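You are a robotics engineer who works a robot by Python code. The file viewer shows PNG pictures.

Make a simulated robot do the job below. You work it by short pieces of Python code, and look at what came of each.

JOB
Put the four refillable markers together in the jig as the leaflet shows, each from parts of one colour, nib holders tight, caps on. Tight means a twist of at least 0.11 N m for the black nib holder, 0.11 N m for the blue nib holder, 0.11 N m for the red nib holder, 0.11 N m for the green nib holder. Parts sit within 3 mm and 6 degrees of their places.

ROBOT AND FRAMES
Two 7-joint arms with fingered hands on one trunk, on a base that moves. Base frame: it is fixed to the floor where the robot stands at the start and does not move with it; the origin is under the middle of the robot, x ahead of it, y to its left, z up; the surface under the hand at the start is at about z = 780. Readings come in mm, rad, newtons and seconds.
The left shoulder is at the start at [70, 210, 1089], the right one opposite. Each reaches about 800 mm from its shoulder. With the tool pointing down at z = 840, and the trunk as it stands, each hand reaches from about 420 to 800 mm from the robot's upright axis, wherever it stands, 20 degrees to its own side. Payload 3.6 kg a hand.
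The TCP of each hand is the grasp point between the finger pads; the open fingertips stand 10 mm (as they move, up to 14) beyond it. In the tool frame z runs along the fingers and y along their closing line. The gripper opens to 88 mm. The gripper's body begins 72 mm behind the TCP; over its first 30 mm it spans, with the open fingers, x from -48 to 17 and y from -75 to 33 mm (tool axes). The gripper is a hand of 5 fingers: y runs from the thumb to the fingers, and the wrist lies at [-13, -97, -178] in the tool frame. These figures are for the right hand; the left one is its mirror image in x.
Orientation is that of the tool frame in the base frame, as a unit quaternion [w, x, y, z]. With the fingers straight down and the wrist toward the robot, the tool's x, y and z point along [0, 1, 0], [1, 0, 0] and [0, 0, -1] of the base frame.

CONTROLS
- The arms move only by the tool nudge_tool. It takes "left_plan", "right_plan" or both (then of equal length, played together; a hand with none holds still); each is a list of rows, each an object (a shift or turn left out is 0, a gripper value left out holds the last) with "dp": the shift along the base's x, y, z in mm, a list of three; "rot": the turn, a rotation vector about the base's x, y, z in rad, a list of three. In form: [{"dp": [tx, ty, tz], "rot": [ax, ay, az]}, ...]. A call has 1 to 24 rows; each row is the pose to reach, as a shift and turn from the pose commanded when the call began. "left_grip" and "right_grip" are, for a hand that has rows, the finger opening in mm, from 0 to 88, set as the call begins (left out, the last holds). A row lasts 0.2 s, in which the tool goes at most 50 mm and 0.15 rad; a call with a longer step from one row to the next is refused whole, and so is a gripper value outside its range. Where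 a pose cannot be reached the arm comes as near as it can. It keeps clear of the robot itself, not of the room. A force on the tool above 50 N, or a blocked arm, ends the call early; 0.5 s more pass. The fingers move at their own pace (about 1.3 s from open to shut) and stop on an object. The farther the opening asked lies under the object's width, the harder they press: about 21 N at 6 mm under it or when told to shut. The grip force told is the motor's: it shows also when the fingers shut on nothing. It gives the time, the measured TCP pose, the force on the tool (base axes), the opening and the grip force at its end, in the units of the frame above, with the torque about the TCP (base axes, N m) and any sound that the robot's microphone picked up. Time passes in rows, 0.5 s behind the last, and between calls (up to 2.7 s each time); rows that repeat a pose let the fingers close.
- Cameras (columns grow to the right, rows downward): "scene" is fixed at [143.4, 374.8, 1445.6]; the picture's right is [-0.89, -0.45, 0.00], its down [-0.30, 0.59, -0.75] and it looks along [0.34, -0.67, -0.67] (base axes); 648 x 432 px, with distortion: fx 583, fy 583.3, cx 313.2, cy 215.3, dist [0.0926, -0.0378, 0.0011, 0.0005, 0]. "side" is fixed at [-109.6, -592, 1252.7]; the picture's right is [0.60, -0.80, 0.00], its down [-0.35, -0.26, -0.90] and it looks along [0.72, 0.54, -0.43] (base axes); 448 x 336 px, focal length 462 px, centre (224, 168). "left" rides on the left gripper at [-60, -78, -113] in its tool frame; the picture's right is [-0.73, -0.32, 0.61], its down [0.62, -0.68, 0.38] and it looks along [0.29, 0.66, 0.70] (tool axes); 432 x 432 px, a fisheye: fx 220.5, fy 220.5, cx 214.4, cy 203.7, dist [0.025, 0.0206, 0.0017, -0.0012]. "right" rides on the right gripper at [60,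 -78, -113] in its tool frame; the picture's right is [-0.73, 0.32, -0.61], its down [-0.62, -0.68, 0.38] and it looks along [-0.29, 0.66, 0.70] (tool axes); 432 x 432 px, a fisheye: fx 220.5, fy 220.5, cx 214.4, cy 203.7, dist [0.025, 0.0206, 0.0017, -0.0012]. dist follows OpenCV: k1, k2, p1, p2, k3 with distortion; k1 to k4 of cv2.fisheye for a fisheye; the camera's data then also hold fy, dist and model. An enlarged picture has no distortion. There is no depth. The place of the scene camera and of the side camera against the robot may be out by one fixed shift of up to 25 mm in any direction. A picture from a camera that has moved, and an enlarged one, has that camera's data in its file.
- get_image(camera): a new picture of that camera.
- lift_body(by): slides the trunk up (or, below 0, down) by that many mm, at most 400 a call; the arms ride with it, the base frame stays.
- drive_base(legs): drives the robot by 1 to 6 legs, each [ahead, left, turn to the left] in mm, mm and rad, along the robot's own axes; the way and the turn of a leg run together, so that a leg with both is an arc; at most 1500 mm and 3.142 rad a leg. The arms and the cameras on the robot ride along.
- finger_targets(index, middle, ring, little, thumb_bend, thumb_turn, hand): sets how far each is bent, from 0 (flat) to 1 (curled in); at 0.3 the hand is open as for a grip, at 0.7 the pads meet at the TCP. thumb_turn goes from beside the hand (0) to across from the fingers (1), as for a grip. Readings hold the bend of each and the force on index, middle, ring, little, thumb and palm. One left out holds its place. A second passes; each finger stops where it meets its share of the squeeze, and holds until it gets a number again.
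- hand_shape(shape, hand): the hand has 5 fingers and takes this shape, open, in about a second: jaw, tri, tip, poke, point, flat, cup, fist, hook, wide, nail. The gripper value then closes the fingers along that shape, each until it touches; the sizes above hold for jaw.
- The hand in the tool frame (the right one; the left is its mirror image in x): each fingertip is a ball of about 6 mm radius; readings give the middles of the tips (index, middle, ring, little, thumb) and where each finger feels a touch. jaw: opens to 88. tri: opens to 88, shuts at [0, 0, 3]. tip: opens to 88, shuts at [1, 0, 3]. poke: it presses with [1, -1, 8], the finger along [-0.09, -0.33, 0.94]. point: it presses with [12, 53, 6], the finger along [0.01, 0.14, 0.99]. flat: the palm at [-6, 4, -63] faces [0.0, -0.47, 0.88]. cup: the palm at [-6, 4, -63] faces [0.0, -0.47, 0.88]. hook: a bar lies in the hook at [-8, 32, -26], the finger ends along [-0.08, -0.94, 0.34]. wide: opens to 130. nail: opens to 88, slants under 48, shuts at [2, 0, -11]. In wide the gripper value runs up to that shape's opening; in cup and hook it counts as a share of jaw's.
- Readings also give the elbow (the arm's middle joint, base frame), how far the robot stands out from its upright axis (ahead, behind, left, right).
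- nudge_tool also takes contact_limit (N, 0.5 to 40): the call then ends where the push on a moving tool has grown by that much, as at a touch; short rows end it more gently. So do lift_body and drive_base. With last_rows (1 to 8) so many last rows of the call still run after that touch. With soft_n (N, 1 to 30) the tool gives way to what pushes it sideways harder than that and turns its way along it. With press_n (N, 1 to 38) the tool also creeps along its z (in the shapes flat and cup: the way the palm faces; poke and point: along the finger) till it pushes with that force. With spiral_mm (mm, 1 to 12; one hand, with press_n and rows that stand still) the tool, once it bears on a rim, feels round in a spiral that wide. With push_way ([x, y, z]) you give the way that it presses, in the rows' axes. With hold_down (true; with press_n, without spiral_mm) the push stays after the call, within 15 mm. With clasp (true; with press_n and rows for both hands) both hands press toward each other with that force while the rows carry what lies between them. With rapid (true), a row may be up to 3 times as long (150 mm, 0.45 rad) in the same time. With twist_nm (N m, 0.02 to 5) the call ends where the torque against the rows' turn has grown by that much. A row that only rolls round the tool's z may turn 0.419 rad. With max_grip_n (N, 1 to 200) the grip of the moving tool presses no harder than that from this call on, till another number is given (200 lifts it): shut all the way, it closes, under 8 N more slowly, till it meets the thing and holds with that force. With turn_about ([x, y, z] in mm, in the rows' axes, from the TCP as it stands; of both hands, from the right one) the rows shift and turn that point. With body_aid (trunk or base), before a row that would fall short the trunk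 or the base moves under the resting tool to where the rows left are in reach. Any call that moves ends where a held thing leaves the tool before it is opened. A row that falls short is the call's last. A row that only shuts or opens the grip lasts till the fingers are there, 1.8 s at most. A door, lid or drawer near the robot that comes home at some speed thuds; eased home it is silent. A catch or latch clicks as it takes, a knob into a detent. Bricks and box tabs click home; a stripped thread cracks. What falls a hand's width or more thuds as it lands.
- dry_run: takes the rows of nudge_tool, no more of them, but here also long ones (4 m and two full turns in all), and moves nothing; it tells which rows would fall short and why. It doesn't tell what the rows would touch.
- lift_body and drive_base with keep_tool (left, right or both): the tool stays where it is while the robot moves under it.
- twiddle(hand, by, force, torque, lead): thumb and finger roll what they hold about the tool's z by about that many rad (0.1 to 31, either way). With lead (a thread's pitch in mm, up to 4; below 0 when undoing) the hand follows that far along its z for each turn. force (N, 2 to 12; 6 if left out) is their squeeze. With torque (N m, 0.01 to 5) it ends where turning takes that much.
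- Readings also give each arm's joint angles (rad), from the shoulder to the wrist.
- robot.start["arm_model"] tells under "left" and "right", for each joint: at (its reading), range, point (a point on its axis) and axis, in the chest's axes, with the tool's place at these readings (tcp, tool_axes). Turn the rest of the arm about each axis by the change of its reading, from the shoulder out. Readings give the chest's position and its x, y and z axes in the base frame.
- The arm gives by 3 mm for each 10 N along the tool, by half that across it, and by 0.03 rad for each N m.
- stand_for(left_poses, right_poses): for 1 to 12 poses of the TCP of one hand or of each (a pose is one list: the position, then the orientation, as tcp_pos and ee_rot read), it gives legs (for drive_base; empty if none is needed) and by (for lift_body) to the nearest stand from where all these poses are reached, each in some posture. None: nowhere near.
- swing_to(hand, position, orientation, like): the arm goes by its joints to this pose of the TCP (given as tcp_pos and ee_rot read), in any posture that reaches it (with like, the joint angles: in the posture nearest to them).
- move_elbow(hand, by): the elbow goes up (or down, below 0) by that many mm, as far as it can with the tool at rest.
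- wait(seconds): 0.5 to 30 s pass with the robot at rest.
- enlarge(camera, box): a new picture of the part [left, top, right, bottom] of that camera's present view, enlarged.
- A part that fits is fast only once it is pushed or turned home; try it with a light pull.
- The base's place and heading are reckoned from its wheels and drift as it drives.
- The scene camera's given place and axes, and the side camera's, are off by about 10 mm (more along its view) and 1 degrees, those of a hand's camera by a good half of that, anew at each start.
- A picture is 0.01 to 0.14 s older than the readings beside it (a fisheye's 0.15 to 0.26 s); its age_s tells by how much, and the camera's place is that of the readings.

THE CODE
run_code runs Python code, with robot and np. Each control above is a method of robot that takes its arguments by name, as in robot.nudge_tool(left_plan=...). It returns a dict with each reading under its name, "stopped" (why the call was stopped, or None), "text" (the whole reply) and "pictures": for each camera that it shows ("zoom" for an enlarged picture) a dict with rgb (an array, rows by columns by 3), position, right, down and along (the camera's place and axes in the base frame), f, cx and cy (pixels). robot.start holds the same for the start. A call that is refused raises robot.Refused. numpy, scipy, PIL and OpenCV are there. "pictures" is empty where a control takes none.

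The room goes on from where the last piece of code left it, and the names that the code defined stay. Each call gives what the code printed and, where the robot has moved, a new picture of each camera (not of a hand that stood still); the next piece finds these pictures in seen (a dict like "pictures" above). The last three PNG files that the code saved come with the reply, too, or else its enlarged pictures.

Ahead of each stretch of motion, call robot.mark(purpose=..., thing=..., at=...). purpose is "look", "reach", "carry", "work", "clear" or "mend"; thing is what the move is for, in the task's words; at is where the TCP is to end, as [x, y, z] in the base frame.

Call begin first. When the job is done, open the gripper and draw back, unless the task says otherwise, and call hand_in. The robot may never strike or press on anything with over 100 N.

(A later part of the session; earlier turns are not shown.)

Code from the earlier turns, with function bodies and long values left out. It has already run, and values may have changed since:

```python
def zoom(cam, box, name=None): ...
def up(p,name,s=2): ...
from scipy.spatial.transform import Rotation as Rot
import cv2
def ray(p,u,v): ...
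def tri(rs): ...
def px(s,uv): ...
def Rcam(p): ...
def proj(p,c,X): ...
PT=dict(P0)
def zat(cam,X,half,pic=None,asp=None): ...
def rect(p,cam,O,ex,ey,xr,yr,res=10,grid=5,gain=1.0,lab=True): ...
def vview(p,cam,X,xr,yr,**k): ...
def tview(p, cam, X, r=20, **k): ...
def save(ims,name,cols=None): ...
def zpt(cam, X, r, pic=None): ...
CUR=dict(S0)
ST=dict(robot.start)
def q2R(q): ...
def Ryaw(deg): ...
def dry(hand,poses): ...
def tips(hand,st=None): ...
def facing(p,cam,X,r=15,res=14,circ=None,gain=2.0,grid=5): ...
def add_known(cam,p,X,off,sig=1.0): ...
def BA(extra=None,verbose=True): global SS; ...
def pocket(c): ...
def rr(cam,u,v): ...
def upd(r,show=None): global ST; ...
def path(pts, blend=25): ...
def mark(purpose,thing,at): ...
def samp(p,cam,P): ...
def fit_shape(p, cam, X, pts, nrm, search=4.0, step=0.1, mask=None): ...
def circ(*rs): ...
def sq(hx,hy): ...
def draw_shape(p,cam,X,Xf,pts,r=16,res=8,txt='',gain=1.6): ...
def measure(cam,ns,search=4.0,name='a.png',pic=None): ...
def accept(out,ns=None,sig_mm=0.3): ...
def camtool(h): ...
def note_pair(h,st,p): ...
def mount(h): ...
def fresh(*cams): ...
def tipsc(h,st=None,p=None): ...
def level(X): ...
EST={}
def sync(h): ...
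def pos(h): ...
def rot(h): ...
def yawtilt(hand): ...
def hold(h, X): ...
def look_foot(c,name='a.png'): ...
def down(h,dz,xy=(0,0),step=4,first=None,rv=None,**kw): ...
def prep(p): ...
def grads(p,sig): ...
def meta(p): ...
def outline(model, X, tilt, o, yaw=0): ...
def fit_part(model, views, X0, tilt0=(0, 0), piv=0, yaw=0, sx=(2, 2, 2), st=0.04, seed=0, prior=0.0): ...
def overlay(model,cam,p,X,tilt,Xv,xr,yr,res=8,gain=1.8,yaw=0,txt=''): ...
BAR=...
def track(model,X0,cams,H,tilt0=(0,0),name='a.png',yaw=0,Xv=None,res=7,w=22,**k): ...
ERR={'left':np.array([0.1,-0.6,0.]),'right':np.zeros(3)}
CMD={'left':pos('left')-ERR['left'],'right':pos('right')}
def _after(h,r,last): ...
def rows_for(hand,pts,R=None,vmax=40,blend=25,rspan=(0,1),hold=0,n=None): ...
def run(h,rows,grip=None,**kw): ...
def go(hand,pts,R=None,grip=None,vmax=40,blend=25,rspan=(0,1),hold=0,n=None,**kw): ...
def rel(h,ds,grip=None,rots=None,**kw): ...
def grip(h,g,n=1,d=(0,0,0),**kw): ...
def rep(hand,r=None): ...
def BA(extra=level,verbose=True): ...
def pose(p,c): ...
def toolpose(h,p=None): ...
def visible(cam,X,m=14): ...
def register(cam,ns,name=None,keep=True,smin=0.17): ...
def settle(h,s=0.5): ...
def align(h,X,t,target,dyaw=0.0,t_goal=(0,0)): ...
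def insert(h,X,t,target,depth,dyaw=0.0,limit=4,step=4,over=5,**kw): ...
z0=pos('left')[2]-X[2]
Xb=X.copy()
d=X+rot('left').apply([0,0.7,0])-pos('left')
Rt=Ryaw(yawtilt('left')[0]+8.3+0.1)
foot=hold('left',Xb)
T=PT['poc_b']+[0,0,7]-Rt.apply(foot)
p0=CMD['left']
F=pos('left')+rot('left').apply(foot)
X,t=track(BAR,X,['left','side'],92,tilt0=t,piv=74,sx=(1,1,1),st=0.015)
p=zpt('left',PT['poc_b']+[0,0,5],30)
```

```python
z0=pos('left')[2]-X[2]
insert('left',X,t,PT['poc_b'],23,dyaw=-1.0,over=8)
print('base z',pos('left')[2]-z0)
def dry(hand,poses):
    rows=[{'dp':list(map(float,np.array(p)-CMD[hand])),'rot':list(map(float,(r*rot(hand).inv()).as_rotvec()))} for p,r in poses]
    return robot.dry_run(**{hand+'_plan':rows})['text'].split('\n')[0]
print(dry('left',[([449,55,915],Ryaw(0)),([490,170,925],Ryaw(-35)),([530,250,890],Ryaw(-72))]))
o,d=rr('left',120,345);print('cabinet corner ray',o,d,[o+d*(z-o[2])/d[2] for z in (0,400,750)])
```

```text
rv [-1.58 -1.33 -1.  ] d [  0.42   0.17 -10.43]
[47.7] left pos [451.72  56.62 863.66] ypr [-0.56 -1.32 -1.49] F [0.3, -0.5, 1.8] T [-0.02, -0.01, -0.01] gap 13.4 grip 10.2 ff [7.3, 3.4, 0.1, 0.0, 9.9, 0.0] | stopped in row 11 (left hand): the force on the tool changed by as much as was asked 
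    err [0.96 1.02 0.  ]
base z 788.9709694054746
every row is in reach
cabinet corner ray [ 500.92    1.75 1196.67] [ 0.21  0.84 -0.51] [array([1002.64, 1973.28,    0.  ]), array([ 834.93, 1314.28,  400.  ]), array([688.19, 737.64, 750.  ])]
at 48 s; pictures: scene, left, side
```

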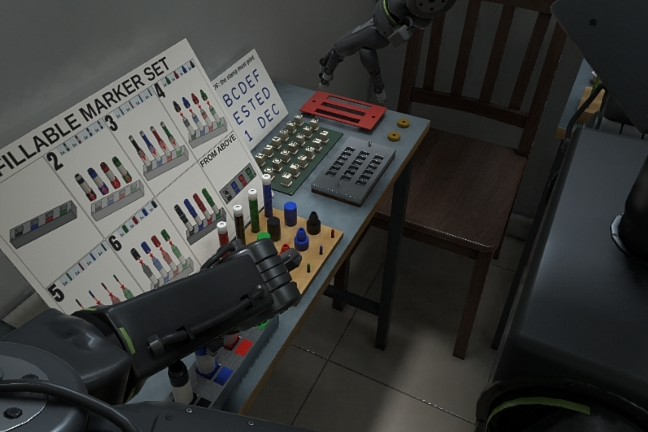

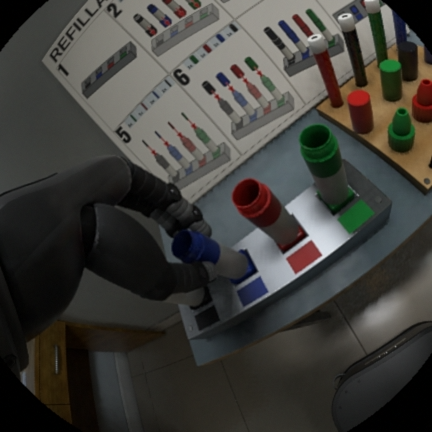

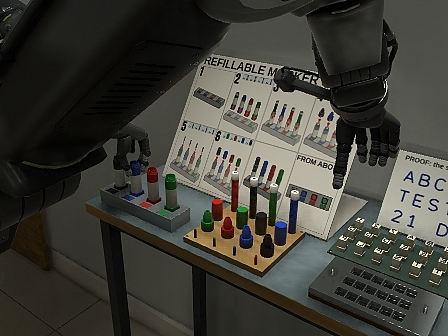

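```python
mark('clear','blue barrel',[530,250,890])
grip('left',40)
sync('right');CMD['right']=(pos('right')+np.array(ST['right_tcp_pos']))/2
T=PT['res_g']+[0,0,22]
mark('reach','green reservoir',T-[0,0,24])
upd(robot.hand_shape(shape='tri',hand='right'))
p0=CMD['left']
L=rows_for('left',[[p0[0],p0[1],925],[490,180,925],[530,250,890]],Ryaw(-72),blend=[22,40],rspan=(0.2,1),n=17)
Rr=rows_for('right',[T+[0,0,55],T],Ryaw(0),blend=50,n=len(L))
r=robot.nudge_tool(left_plan=L,right_plan=Rr,right_grip=34.0)
_after('left',r,np.array(L[-1]['dp']));_after('right',r,np.array(Rr[-1]['dp']))
settle('right');EST['left']=toolpose('left')
print(ST['right_fingertips'],ST['right_joint angles'],ST['left_elbow'])
M4,_=measure('right',[n for n in ['res_r','res_k','res_g','res_b','hol_g','hol_r','hol_b','hol_k','cap_r','cap_g','cap_k','cap_b','lab_g','lab_r'] if visible('right',PT[n])],search=5)
ims=[]
for cam,i in [('right',0),('right',1),('right',4),('scene',0),('scene',4),('side',1),('side',4),('left',0),('left',4)]:
    X=tipsc('right')[i];p=zpt(cam,X,22);im,_=facing(p,cam,X,circ=6,res=12);cv2.putText(im,f'tip{i} in {cam}',(5,15),0,0.5,(255,255,255),1);ims.append(im)
save(ims,'b.png',3)
```

```text
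[49.6] left pos [451.72  56.65 863.37] ypr [-0.56 -1.32 -1.48] F [-0.3, 0.0, -0.2] T [-0.01, -0.01, 0.0] gap 39.4 grip 0.1 ff [0.0, 0.0, 0.0, 0.1, 0.0, 0.1] |  
    err [ 0.67  0.75 -0.28]
    tips [[-8.1, 26.4, 3.8], [9.0, 25.0, 2.8], [21.1, -4.9, -47.8], [30.7, -5.8, -53.7], [0.1, -25.9, 3.4]]
[55.3] left pos [528.13 249.1  890.98] ypr [-72.17   0.39  -0.01] F [-0.2, 0.5, 0.2] T [0.01, 0.01, 0.0] gap 39.4 grip 0.0 ff [0.0, 0.0, 0.0, 0.1, 0.0, 0.0] |  ["right joints allow a turn about the tool's z of: [0.873, -0.349]"]
    err [-1.87 -0.9   0.98]
[55.3] right pos [ 540.58 -210.34  899.71] ypr [-0.03  0.   -0.07] F [-0.2, -0.8, 0.6] T [0.01, -0.02, -0.03] gap 34.2 grip 0.1 ff [0.0, 0.1, 0.1, 0.0, 0.1, 0.0] |  ["left joints allow a turn about the tool's z of: [0.698, -2.793]"]
    err [-0.25  0.69  1.85]
[[6.5, 23.4, 2.8], [-6.3, 23.2, 3.1], [-20.6, -6.4, -46.6], [-30.3, -7.2, -51.3], [-0.1, -24.5, 1.9]] [-0.857, 2.395, 0.616, 2.009, 1.129, -0.745, 1.431] [245.5, 459.1, 1116.6]
at 56 s; pictures: scene, right, left, side, a.png, b.png
```

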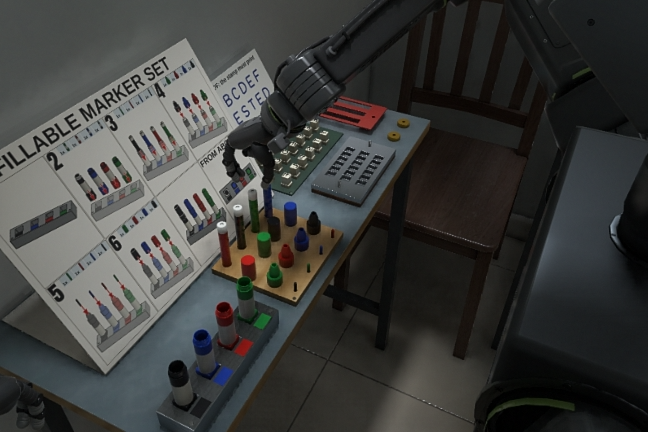

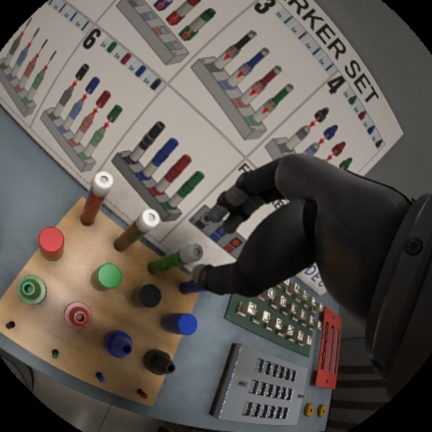

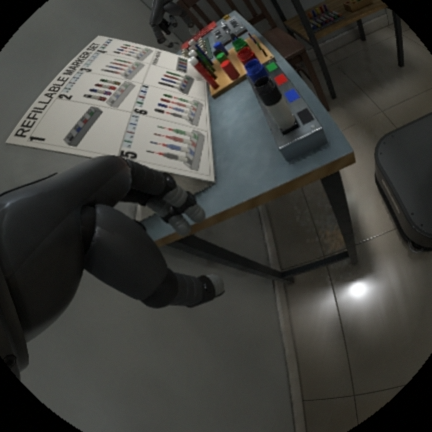

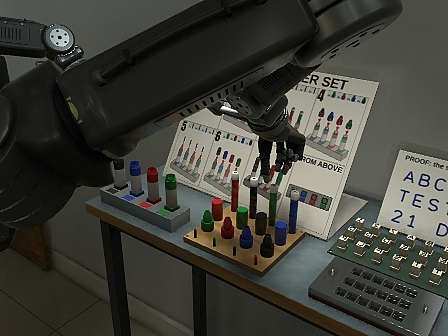

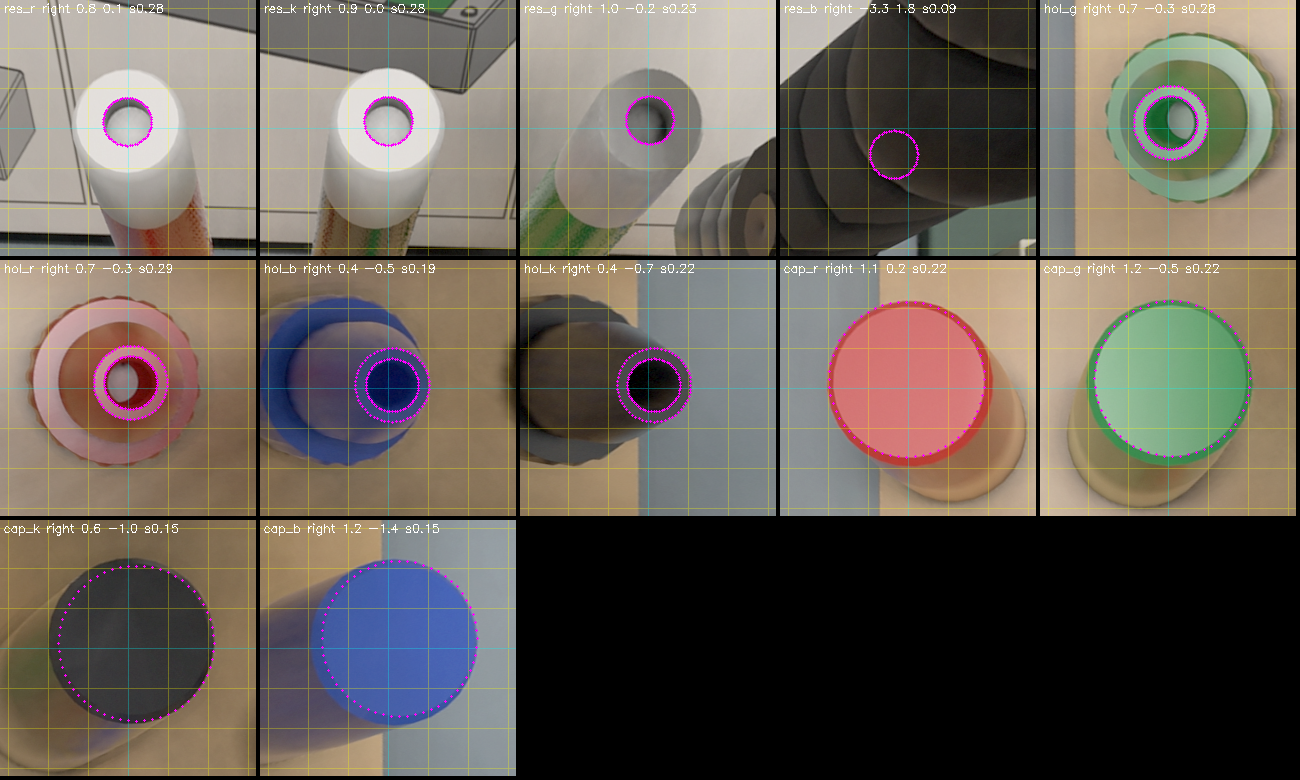

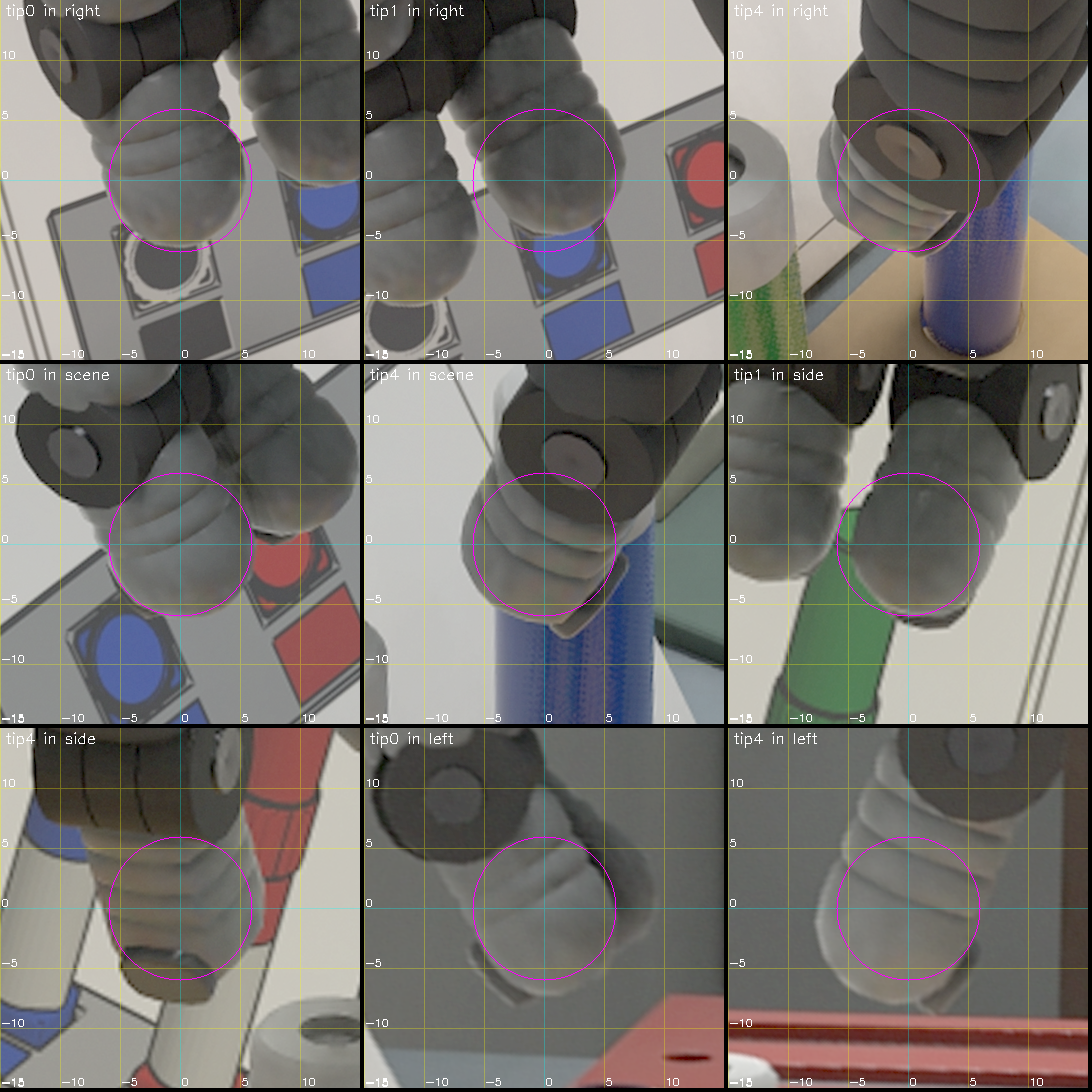

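```python
accept(M4,['res_r','res_k','res_g','hol_g','hol_r','hol_b','hol_k'])
for cam,i,off in [('right',0,(-0.5,0.3)),('right',1,(0.8,1.2)),('right',4,(-1.0,0.4)),('scene',0,(0,0)),('scene',4,(-0.4,0)),('side',1,(1.3,-0.3)),('side',4,(0.3,-0.4))]:
    add_known(cam,CUR[cam],tipsc('right')[i],off,0.6)
M5,_=measure('scene',['lab_k','lab_b','lab_r','lab_g','res_r','res_k','res_g','hol_g','hol_r','hol_b','hol_k'],search=2,name='a.png')
M6,_=measure('left',['lab_k','lab_b','lab_r','lab_g','res_r','hol_g','hol_r'],search=6,name='b.png')
```

```text
at 56 s; pictures: a.png, b.png
```

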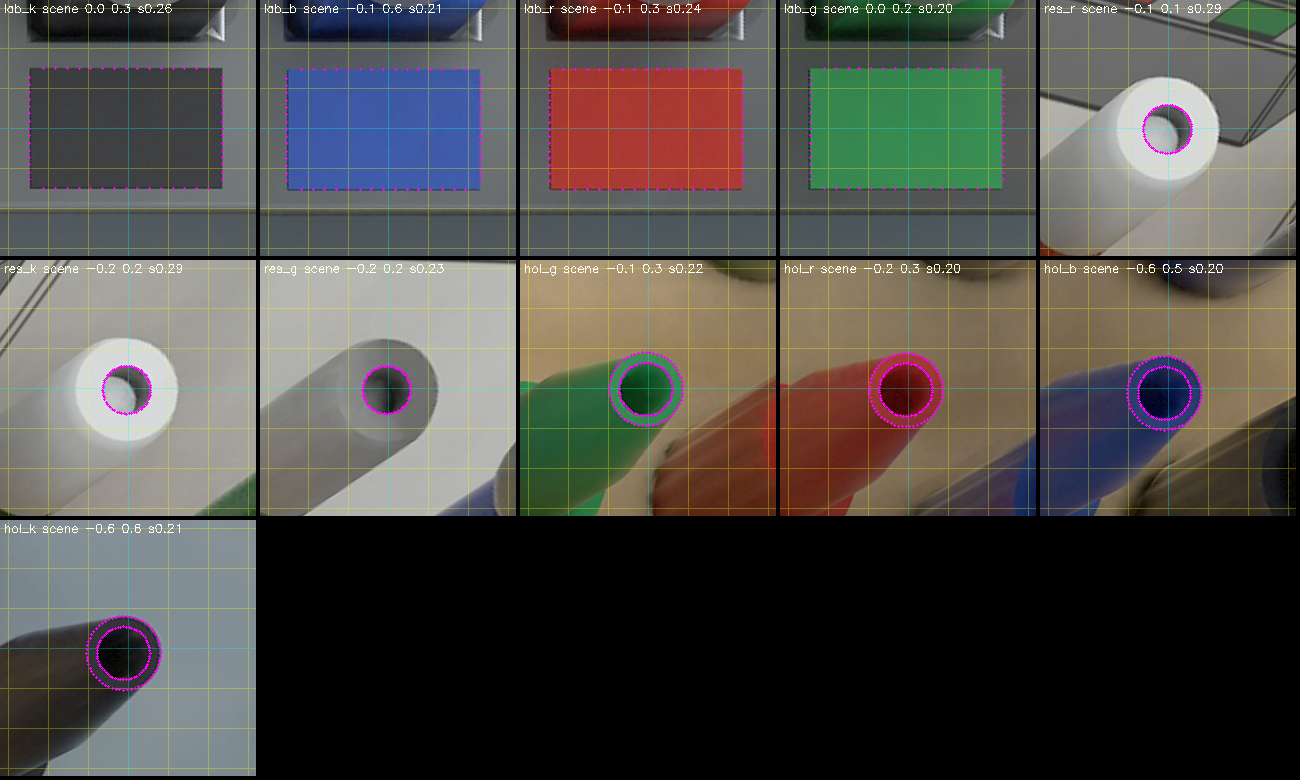

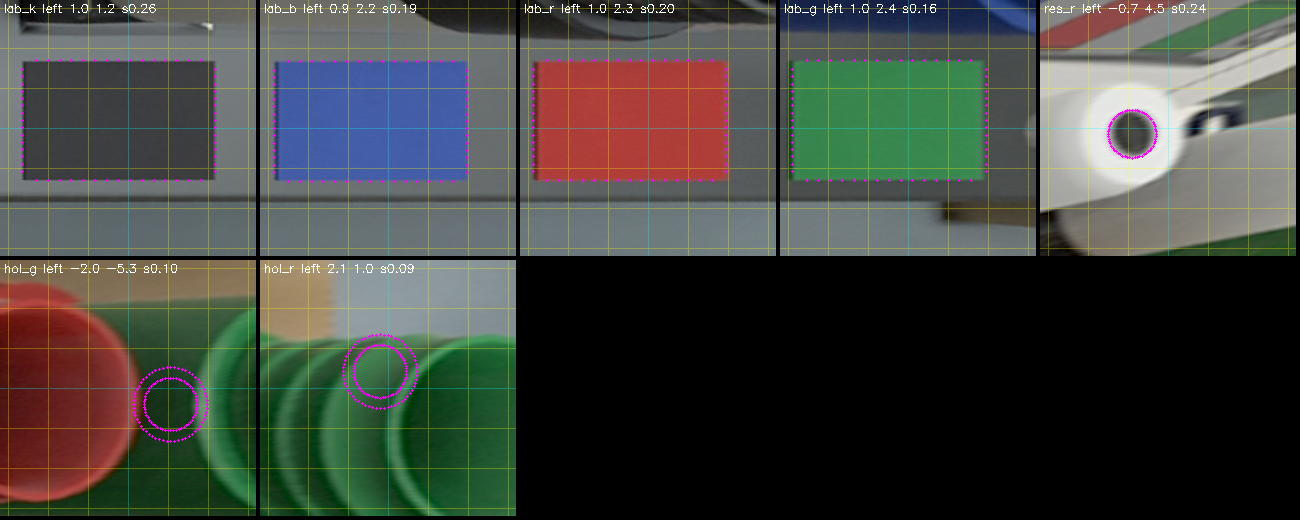

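```python
accept(M5,sig_mm=0.2);accept(M6,['lab_k','lab_b','lab_r','lab_g','res_r'],sig_mm=0.4)
s,sd,idx=BA()
for n in ['poc_k','poc_g','res_r','res_k','res_g','res_b','hol_g','hol_r','hol_b','hol_k','cap_r','nb_k']: print(n,PT[n])
print(SS[tuple(CUR['left']['position'])],SS[tuple(CUR['right']['position'])])
BP={}
for c in 'grbk':
    X,t=track(BAR[:-1],[*PT['poc_'+c][:2],788.8],['scene','side','left'],92,piv=70,sx=(.8,.8,.6),st=0.008,name=c+'.png' if c in 'gk' else None,prior=0.002)
    BP[c]=X+Rot.from_rotvec([*t,0]).apply([0,0,92])
EST['right']=toolpose('right');print(pos('right'),ST['right_tcp_pos'],CMD['right'])
```

```text
rms 0.48301063816767836 known [0.4 0.9 0.2 0.8 0.4 0.7 0.6 0.4 1.5 1.  1.  0.5 0.4 0.4 1.2 0.7 2.1 1.1 0.2 0.4 1.1 0.3]
scene [  5.61  -2.17 -11.33] [ 0.21 -0.04 -0.17] sd [2.13 1.86 1.23] [0.12 0.14 0.11]
side [-8.18 -6.93  3.06] [ 0.54  0.4  -0.17] sd [2.03 2.11 1.46] [0.14 0.13 0.1 ]
left [ 8.77 -1.3   4.87] [ 0.19  0.87 -0.27] sd [0.37 0.39 0.51] [0.11 0.11 0.09]
right [-1.57  0.27 -2.09] [-0.06  0.43  0.24] sd [0.64 0.64 0.78] [0.19 0.21 0.13]
poc_k [448.78 102.69 811.26]
poc_g [449.2  -41.47 811.31]
res_r [ 540.51 -124.91  876.13]
res_k [ 540.52 -167.85  876.13]
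res_g [ 540.59 -210.8   876.11]
res_b [ 540.52 -253.65  876.14]
hol_g [ 454.5  -124.84  831.28]
hol_r [ 458.67 -167.71  831.29]
hol_b [ 454.61 -210.84  831.2 ]
hol_k [ 454.66 -253.76  831.25]
cap_r [ 494.47 -116.61  830.65]
nb_k [ 419.59 -124.51  792.85]
[ 0.18 -0.18 -0.56  0.    0.   -0.  ] [-0.1   0.19 -0.12 -0.   -0.    0.  ]
base [449.48 -41.27 788.94] top [449.48 -41.2  880.94] tilt deg [-0.05 -0.  ] score 0.63
base [449.37   6.92 788.97] top [449.66   6.87 880.97] tilt deg [0.03 0.18] score 0.65
base [449.67  54.49 789.01] top [449.56  54.79 881.01] tilt deg [-0.19 -0.07] score 0.61
base [449.6  102.72 788.87] top [449.08 102.63 880.87] tilt deg [ 0.06 -0.32] score 0.58
[ 540.15 -210.52  899.67] [540.4, -210.8, 899.7] [ 540.75 -210.82  898.41]
at 56 s; pictures: g.png, k.png
```

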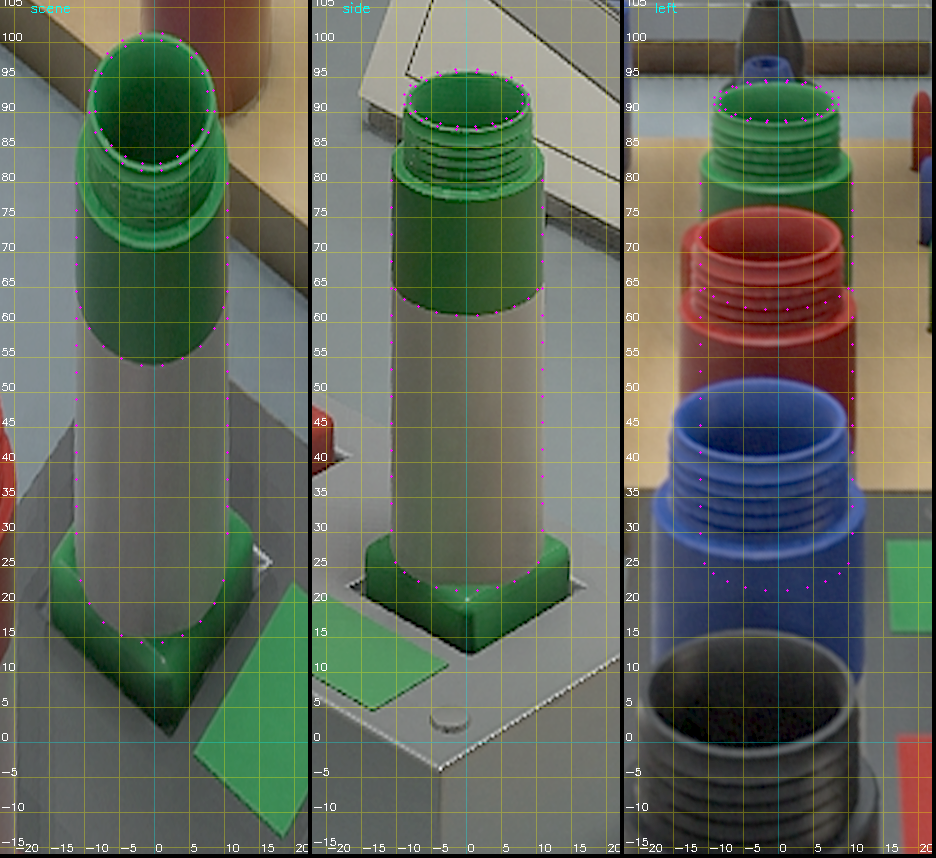

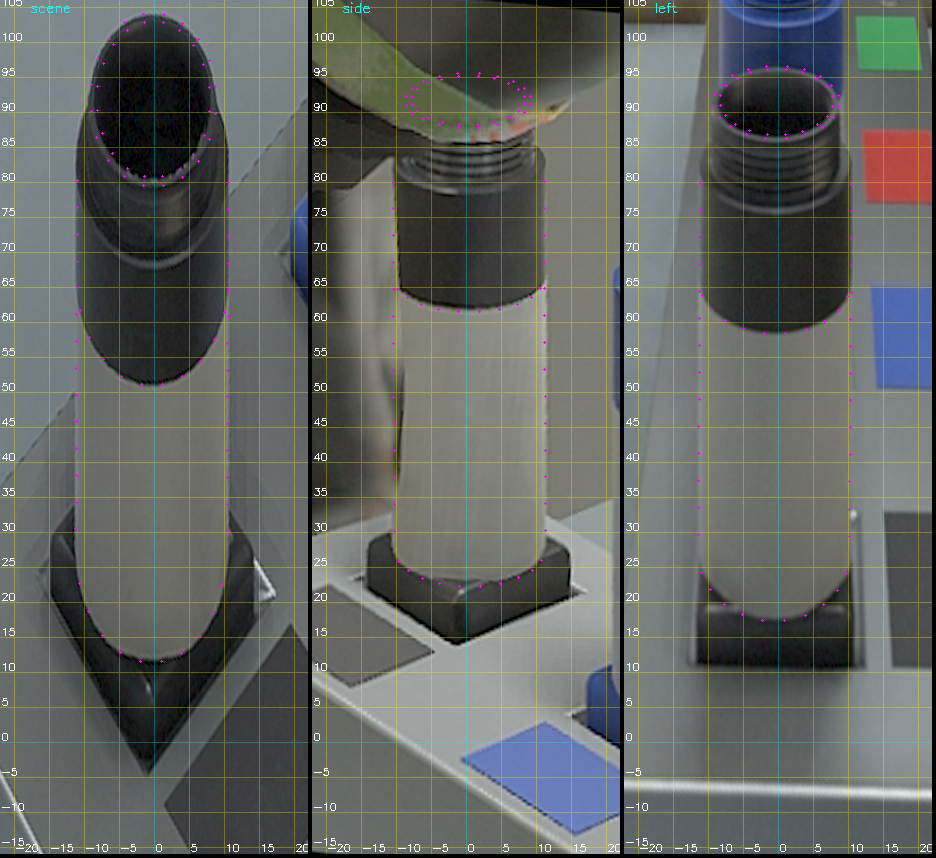

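```python
RES=[('sil',7.1,12,7.1,76,16),('ring',7.1,78.3,70,8),('ring',3.0,92,170,14),('ring',7.05,0.3,75,10)]
RES_IN=RES[:-1]
CMD['right']=(pos('right')+CMD['right'])/2
T=PT['res_g'].copy();T[2]=873
mark('reach','green reservoir',T)
go('right',[T],vmax=16)
grip('right',0,max_grip_n=7)
settle('right');rep('right');print(ST['right_fingertips'])
register('right',['res_r','res_k','hol_g','hol_r','hol_b','hol_k'])
register('left',['lab_k','lab_b','lab_r','lab_g'],keep=False,smin=0.14)
X,t=track(RES_IN,PT['res_g']-[0,0,92],['right','scene','side','left'],92,piv=10,sx=(.5,.5,.5),st=0.015,w=20)
print(pos('right'))
```

```text
[56.9] right pos [ 537.81 -209.06  872.63] ypr [-0.01  0.07  0.02] F [0.0, -0.5, -0.4] T [-0.02, 0.04, 0.03] gap 34.2 grip 0.0 ff [0.0, 0.1, 0.1, 0.0, 0.1, 0.1] |  
    err [-2.78  1.74 -0.37]
[59.0] right pos [ 538.11 -209.04  872.49] ypr [0.02 0.05 0.  ] F [-0.5, -0.8, 0.8] T [0.0, 0.0, 0.03] gap 6.2 grip 5.0 ff [2.2, 3.2, 0.0, 0.1, 4.7, 0.0] |  
    err [-1.64  1.24 -0.4 ]
    tips [[7.4, 7.1, 4.1], [-6.7, 9.4, 3.1], [-20.6, -5.7, -51.3], [-30.4, -5.9, -56.1], [0.1, -11.7, 3.7]]
[59.5] right pos [ 538.23 -209.22  872.5 ] ypr [ 0.02  0.05 -0.01] F [0.3, 0.1, -0.1] T [0.01, 0.0, 0.04] gap 7.6 grip 5.6 ff [2.6, 3.7, 0.0, 0.0, 5.6, 0.1] |  
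[[7.1, 6.4, 2.3], [-6.7, 9.4, 3.1], [-20.5, -6.5, -52.7], [-30.6, -6.1, -57.5], [-0.4, -10.7, 2.2]]
reg right [ 1.   -1.17  1.21] [0.03 0.06 0.07] {'res_r': 0.1, 'res_k': 0.1, 'hol_g': 0.1, 'hol_r': 0.0, 'hol_b': 0.1, 'hol_k': 0.0}
reg left [ 0.16 -0.2  -0.31] [ 0.03  0.02 -0.03] {'lab_k': 0.2, 'lab_b': 0.0, 'lab_r': 0.1, 'lab_g': 0.0}
base [ 541.39 -210.11  784.75] top [ 539.3  -210.72  876.72] tilt deg [ 0.38 -1.3 ] score 0.48
[ 540.24 -209.62  872.81]
at 59 s; pictures: scene, right, side, a.png
```

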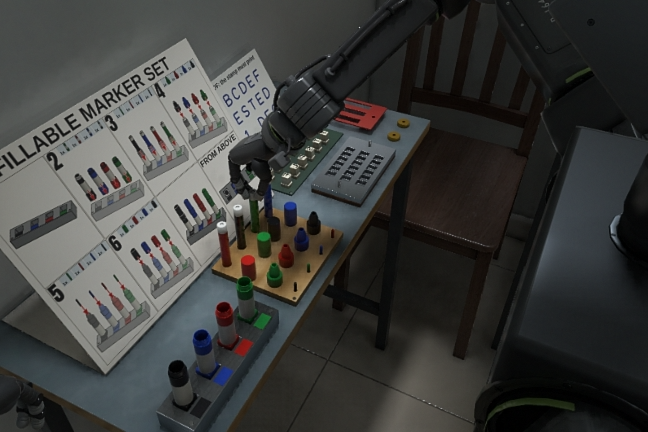

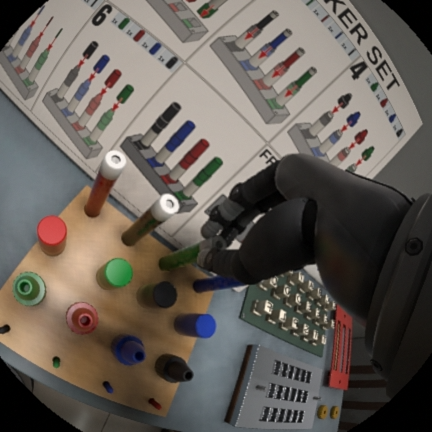

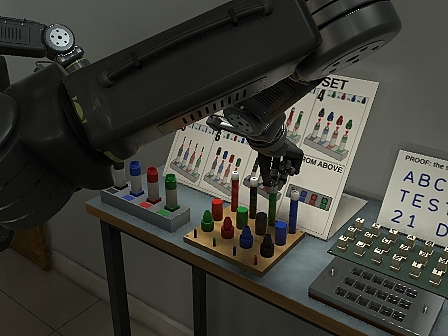

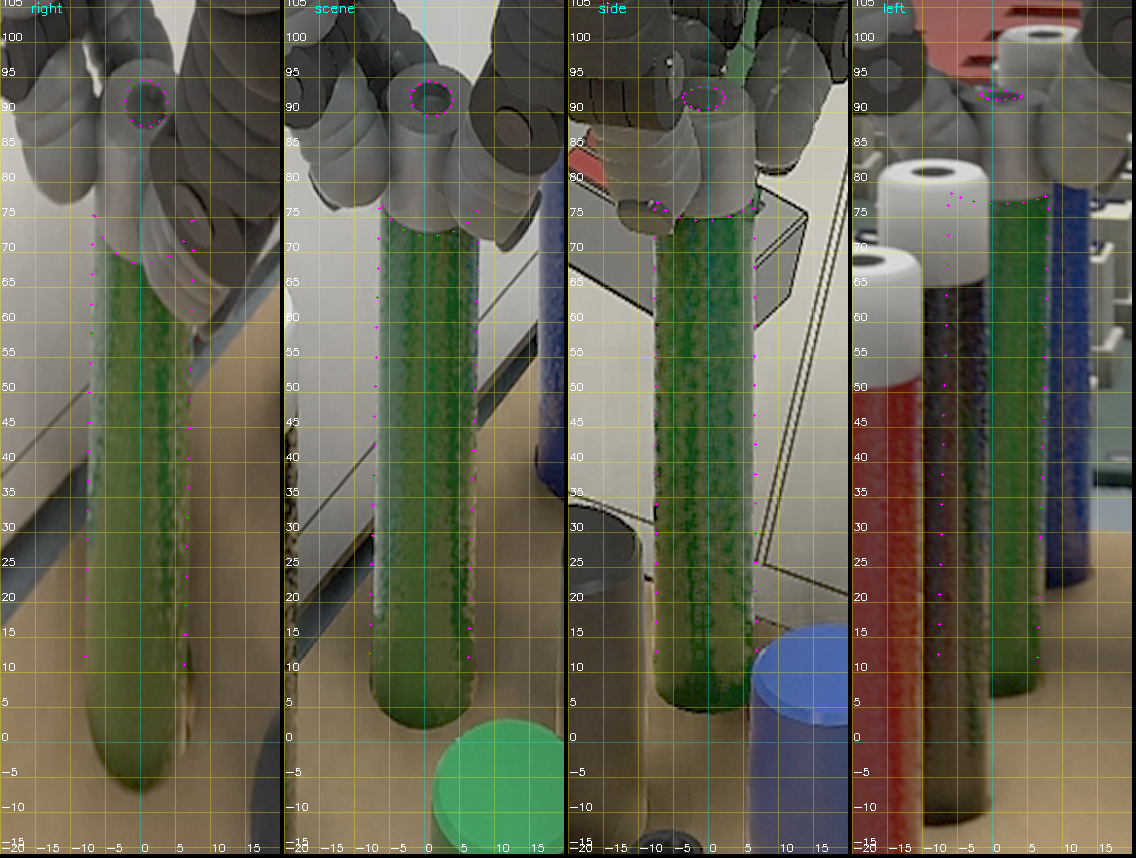

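```python
CMD['right']=np.array([540.4,-210.2,872.9])
def _after(h,r,last):
    upd(r);sync(h);m=(pos(h)+np.array(ST[h+'_tcp_pos']))/2
    if r.get('stopped') or last is None:
        CMD[h]=np.r_[CMD[h][:2]+(last[:2] if last is not None else 0),m[2]]
        if np.linalg.norm(CMD[h]-m)>3 or last is None: CMD[h]=m
    else: CMD[h]=CMD[h]+last
    e=m-CMD[h];CMD[h]=CMD[h]+0.1*e;ERR[h]=e
    rep(h,r);print('    err',e);return r
def reg_all(h='right',marks=None,gain=0.5):
    register('left',['lab_k','lab_b','lab_r','lab_g'],keep=False,smin=0.14)
    register(h,marks or MARKS,keep=False)
    if tuple(CUR[h]['position']) in SS:
        e=pos(h)-CMD[h];print('   true',pos(h),'true-cmd',e);CMD[h]=CMD[h]+gain*e
MARKS=['lab_k','lab_b','lab_r','lab_g','res_r','res_k','res_b','hol_g','hol_r','hol_b','hol_k']
def carry_res(c):
    global tipt
    p0=CMD['right'];T=np.r_[BP[c][:2]+[0.6,0.6],979]
    mark('carry',NAME[c]+' reservoir',[T[0],T[1],890])
    go('right',[[p0[0],p0[1],945],[p0[0]-45,p0[1]+25,988],[T[0],T[1],988],T],Ryaw(0),blend=[35,40,10],vmax=45)
    settle('right');reg_all()
NAME={'k':'black','b':'blue','r':'red','g':'green'}
top=hold('right',[539.3,-210.7,876.5])
carry_res('g');print(ST['right_joint angles'])
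F=pos('right')+rot('right').apply(top)-[0,0,92]
X,t=track(RES,F,['right','scene','side','left'],92,piv=86,sx=(1,1,1),st=0.035,w=20)
```

```text
[62.2] right pos [453.76 -53.76 986.68] ypr [ 0.04  0.04 -0.14] F [0.6, 0.8, 0.0] T [0.01, -0.01, 0.0] gap 6.7 grip 7.5 ff [3.3, 4.3, 0.1, 0.0, 6.4, 0.0] |  ['right hand out of reach, approached as far as the arm can: row 10 (row 10: joint 2, 6 at its end (1 is at the shoulder); short by 10.0 mm and 0.0 rad)']
    err [  3.65 -13.13   7.89]
reg left [ 0.2  -0.04 -0.4 ] [ 0.06  0.02 -0.02] {'lab_k': 0.2, 'lab_b': 0.0, 'lab_r': 0.1, 'lab_g': 0.2}
reg right [ 0.51 -0.66 -0.21] [0.03 0.06 0.14] {'lab_k': 0.1, 'lab_b': 0.1, 'lab_r': 0.1, 'lab_g': 0.1, 'res_b': 0.2, 'hol_g': 0.0, 'hol_r': 0.1, 'hol_b': 0.0, 'hol_k': 0.0}
   true [454.45 -53.73 987.46] true-cmd [  4.01 -11.81   7.67]
[-1.1, 2.562, 1.358, 2.185, 1.271, -1.408, 1.646]
base [452.92 -50.33 896.71] top [454.09 -55.08 988.58] tilt deg [2.96 0.73] score 0.49
at 63 s; pictures: scene, right, side, a.png
```

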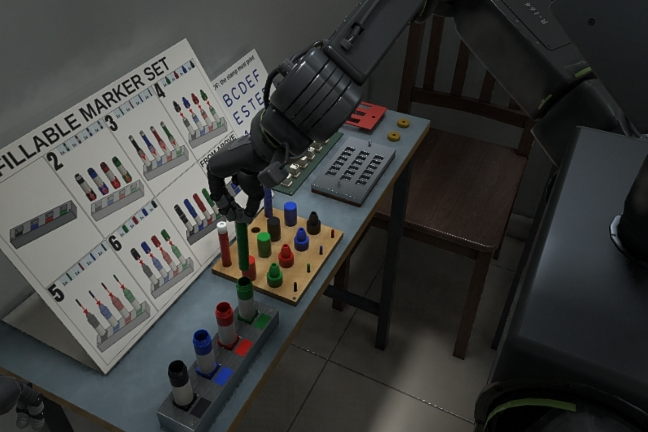

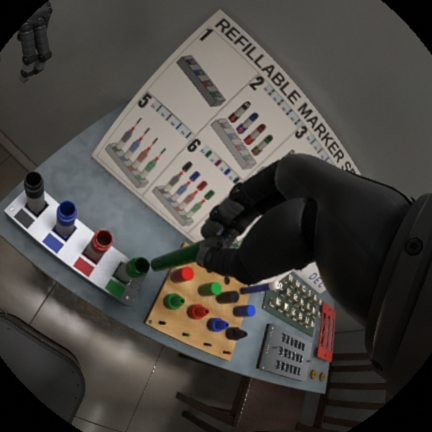

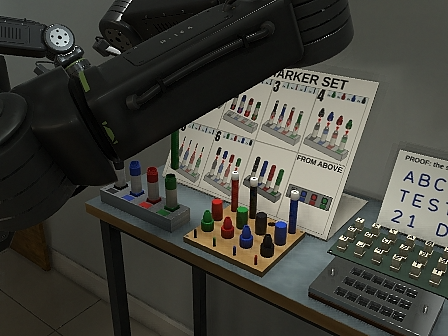

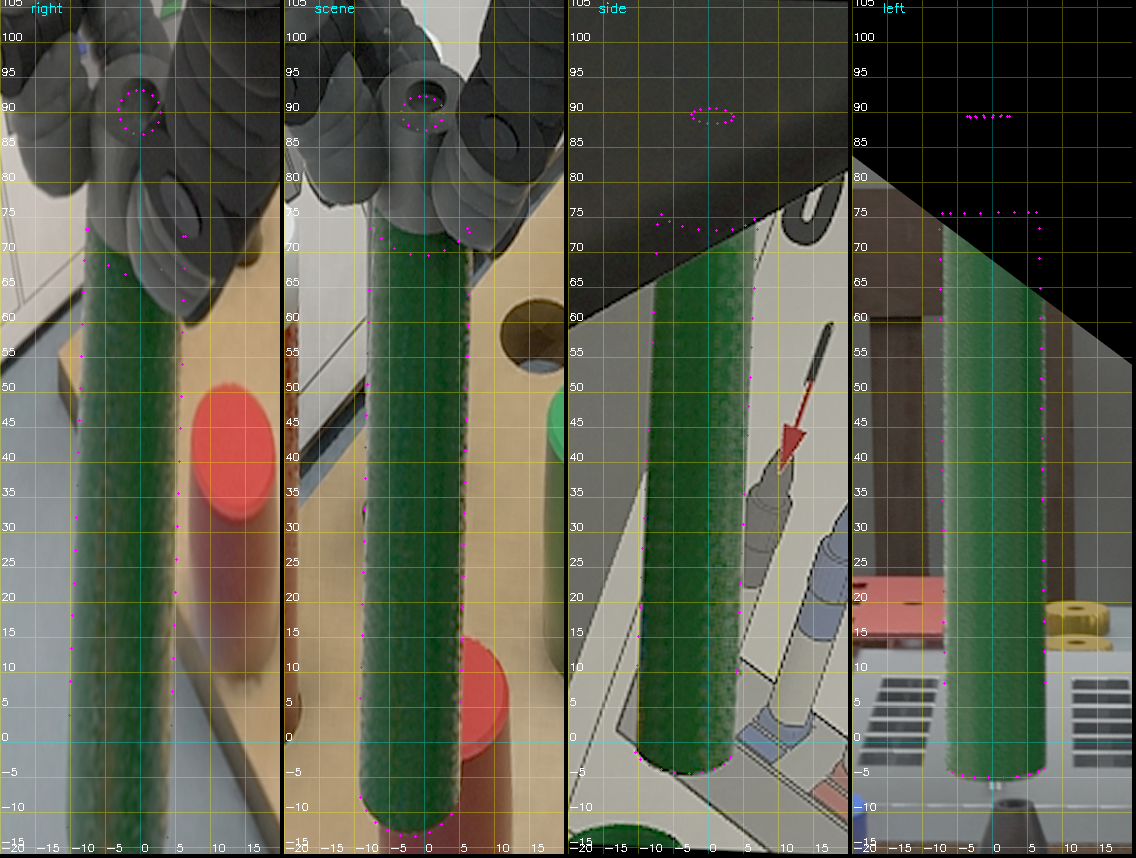

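```python
AM=robot.start['arm_model']
def fk(h,q,chest=None):
    m=AM[h];R=np.eye(3);t=np.zeros(3);pts=[]
    for i in range(7):
        p=np.array(m['point'][i]);pts.append(R@p+t)
        Ri=cv2.Rodrigues(np.array(m['axis'][i])/np.linalg.norm(m['axis'][i])*(q[i]-m['at'][i]))[0]
        t=t+R@(p-Ri@p);R=R@Ri
    c=np.array(ST['chest position'] if chest is None else chest)
    return R@np.array(m['tcp'])+t+c,R@np.array(m['tool_axes']).T,np.array(pts)+c
q=np.array(ST['right_joint angles']);p,R,pts=fk('right',q);print(p,pts[3],ST['right_elbow'],ST['chest position'])
from scipy.optimize import minimize
def best_margin(h,P,R,q0,chest=None):
    rg=np.array(AM[h]['range']);Rm=R.as_matrix()
    def eq(x):
        p,Rr,_=fk(h,x[:7],chest);return np.r_[(p-P)/200,cv2.Rodrigues(Rr@Rm.T)[0].ravel()]
    s=minimize(lambda x:-x[7],np.r_[q0,0],jac=lambda x:np.r_[np.zeros(7),-1],constraints=[{'type':'eq','fun':eq},{'type':'ineq','fun':lambda x:np.r_[x[:7]-rg[:,0]-x[7],rg[:,1]-x[:7]-x[7]]}],method='SLSQP',options={'maxiter':60})
    return (s.x[7] if np.abs(eq(s.x)).max()<1e-2 else -9),s.x[:7]
c0=np.array(ST['chest position'])
qB=np.array([2.04,0.58,-1.78,2.185,1.271,-1.408,1.646])
for name,q0 in (('now',q),('other',qB)):
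  for dz in (0,100,200):
    for yaw in (0,25,45):
        print(name,'lift',dz,'yaw',yaw,[round(best_margin('right',np.array(P,float),Ryaw(yaw),q0,c0+[0,0,dz])[0],2) for P in ([449,-41,980],[449,103,980],[449,103,885],[420,-124,805],[420,-254,805],[540,-254,873])])
```

```text
[450.27 -53.44 988.49] [ 314.64 -353.08 1207.09] [314.4, -354.7, 1206.5] [2.1, 0.3, 1088.0]
now lift 0 yaw 0 [np.float64(-0.03), np.float64(-0.5), np.float64(-0.51), np.float64(-0.01), np.float64(0.15), np.float64(0.26)]
now lift 0 yaw 25 [np.float64(0.08), np.float64(-0.37), np.float64(-0.38), np.float64(0.08), np.float64(0.24), np.float64(0.29)]
now lift 0 yaw 45 [np.float64(0.13), np.float64(-0.29), np.float64(-0.31), np.float64(0.12), np.float64(0.35), np.float64(0.27)]
now lift 100 yaw 0 [np.float64(-0.1), np.float64(-0.51), np.float64(-0.55), np.float64(-0.22), np.float64(-0.04), np.float64(0.06)]
now lift 100 yaw 25 [np.float64(-0.01), np.float64(-0.38), np.float64(-0.45), np.float64(-0.16), np.float64(-0.0), np.float64(0.08)]
now lift 100 yaw 45 [np.float64(0.04), np.float64(-0.31), np.float64(-0.39), np.float64(-0.13), np.float64(0.01), np.float64(0.06)]
now lift 200 yaw 0 [np.float64(-0.23), np.float64(-0.55), np.float64(-0.64), np.float64(-0.45), np.float64(-0.38), np.float64(-0.19)]
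now lift 200 yaw 25 [np.float64(-0.15), np.float64(-0.45), np.float64(-0.56), np.float64(-0.41), np.float64(-0.37), np.float64(-0.2)]
now lift 200 yaw 45 [np.float64(-0.11), np.float64(-0.4), np.float64(-0.51), np.float64(-0.39), np.float64(-0.36), np.float64(-0.23)]
other lift 0 yaw 0 [np.float64(0.34), np.float64(0.34), np.float64(0.3), np.float64(0.16), np.float64(0.15), np.float64(0.48)]
other lift 0 yaw 25 [np.float64(0.33), np.float64(0.51), np.float64(0.48), np.float64(0.18), np.float64(0.24), np.float64(0.64)]
other lift 0 yaw 45 [np.float64(0.38), np.float64(0.62), np.float64(0.61), np.float64(0.26), np.float64(0.35), np.float64(0.67)]
other lift 100 yaw 0 [np.float64(0.32), np.float64(0.3), np.float64(0.26), np.float64(0.24), np.float64(0.35), np.float64(0.57)]
other lift 100 yaw 25 [np.float64(0.3), np.float64(0.47), np.float64(0.44), np.float64(0.38), np.float64(0.43), np.float64(0.74)]
other lift 100 yaw 45 [np.float64(0.36), np.float64(0.61), np.float64(0.59), np.float64(0.45), np.float64(0.53), np.float64(0.81)]
other lift 200 yaw 0 [np.float64(0.27), np.float64(0.26), np.float64(0.25), np.float64(0.32), np.float64(0.6), np.float64(0.69)]
other lift 200 yaw 25 [np.float64(0.4), np.float64(0.44), np.float64(0.45), np.float64(0.66), np.float64(0.72), np.float64(0.93)]
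other lift 200 yaw 45 [np.float64(0.45), np.float64(0.59), np.float64(0.6), np.float64(0.74), np.float64(0.82), np.float64(0.94)]
at 63 s; pictures: none, as the robot has not moved
```

```python
RES=[('sil',7.1,4,7.1,76,18),('ring',7.1,80.5,70,8),('ring',3.0,94.2,170,14),('ring',7.05,0.3,75,10)]
RES_IN=RES[:-1]
CMD['right']=pos('right')
tgt=BP['g']+[0,0,7]
rv,d=align('right',X,t,tgt,dyaw=35)
Rt=Rot.from_rotvec(rv)*rot('right');T=pos('right')+d
print(T,dry('right',[(T,Rt),(T-[0,0,45],Rt),(T-[0,0,92],Rt)]),[round(best_margin('right',T-[0,0,z],Rt,q)[0],2) for z in (0,45,92)])
mark('mend','green reservoir',T)
go('right',[T],Rt,n=6)
settle('right');reg_all();print(ST['right_joint angles'])
X,t=track(RES,tgt,['right','scene','side','left'],94,piv=86,sx=(1,1,1),st=0.015,w=20)
print(BP['g'])
```

```text
[449.05 -39.92 978.76] every row is in reach [np.float64(0.1), np.float64(0.06), np.float64(0.02)]
[64.7] right pos [448.89 -42.   980.24] ypr [35.27 -2.53 -1.87] F [-0.1, 0.0, -1.0] T [-0.02, 0.0, -0.02] gap 5.6 grip 7.2 ff [3.0, 4.8, 0.1, 0.1, 6.4, 0.0] |  
    err [-0.45 -1.68  0.51]
reg left [ 0.14 -0.03 -0.37] [ 0.06  0.01 -0.02] {'lab_k': 0.2, 'lab_b': 0.0, 'lab_r': 0.1, 'lab_g': 0.1}
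reg right [-0.57 -0.24  0.8 ] [ 0.04 -0.    0.2 ] {'lab_k': 0.0, 'lab_b': 0.1, 'lab_r': 0.0, 'lab_g': 0.0, 'res_r': 0.0, 'res_k': 0.1, 'res_b': 0.1, 'hol_g': 0.1, 'hol_r': 0.1, 'hol_b': 0.1, 'hol_k': 0.0}
   true [449.04 -41.25 979.33] true-cmd [ 0.04 -1.16  0.52]
[-1.0, 2.475, 1.199, 2.204, 1.319, -0.946, 1.047]
base [449.74 -46.04 888.34] top [449.62 -42.77 982.28] tilt deg [-1.99 -0.08] score 0.56
[449.48 -41.2  880.94]
at 65 s; pictures: scene, right, side, a.png
```

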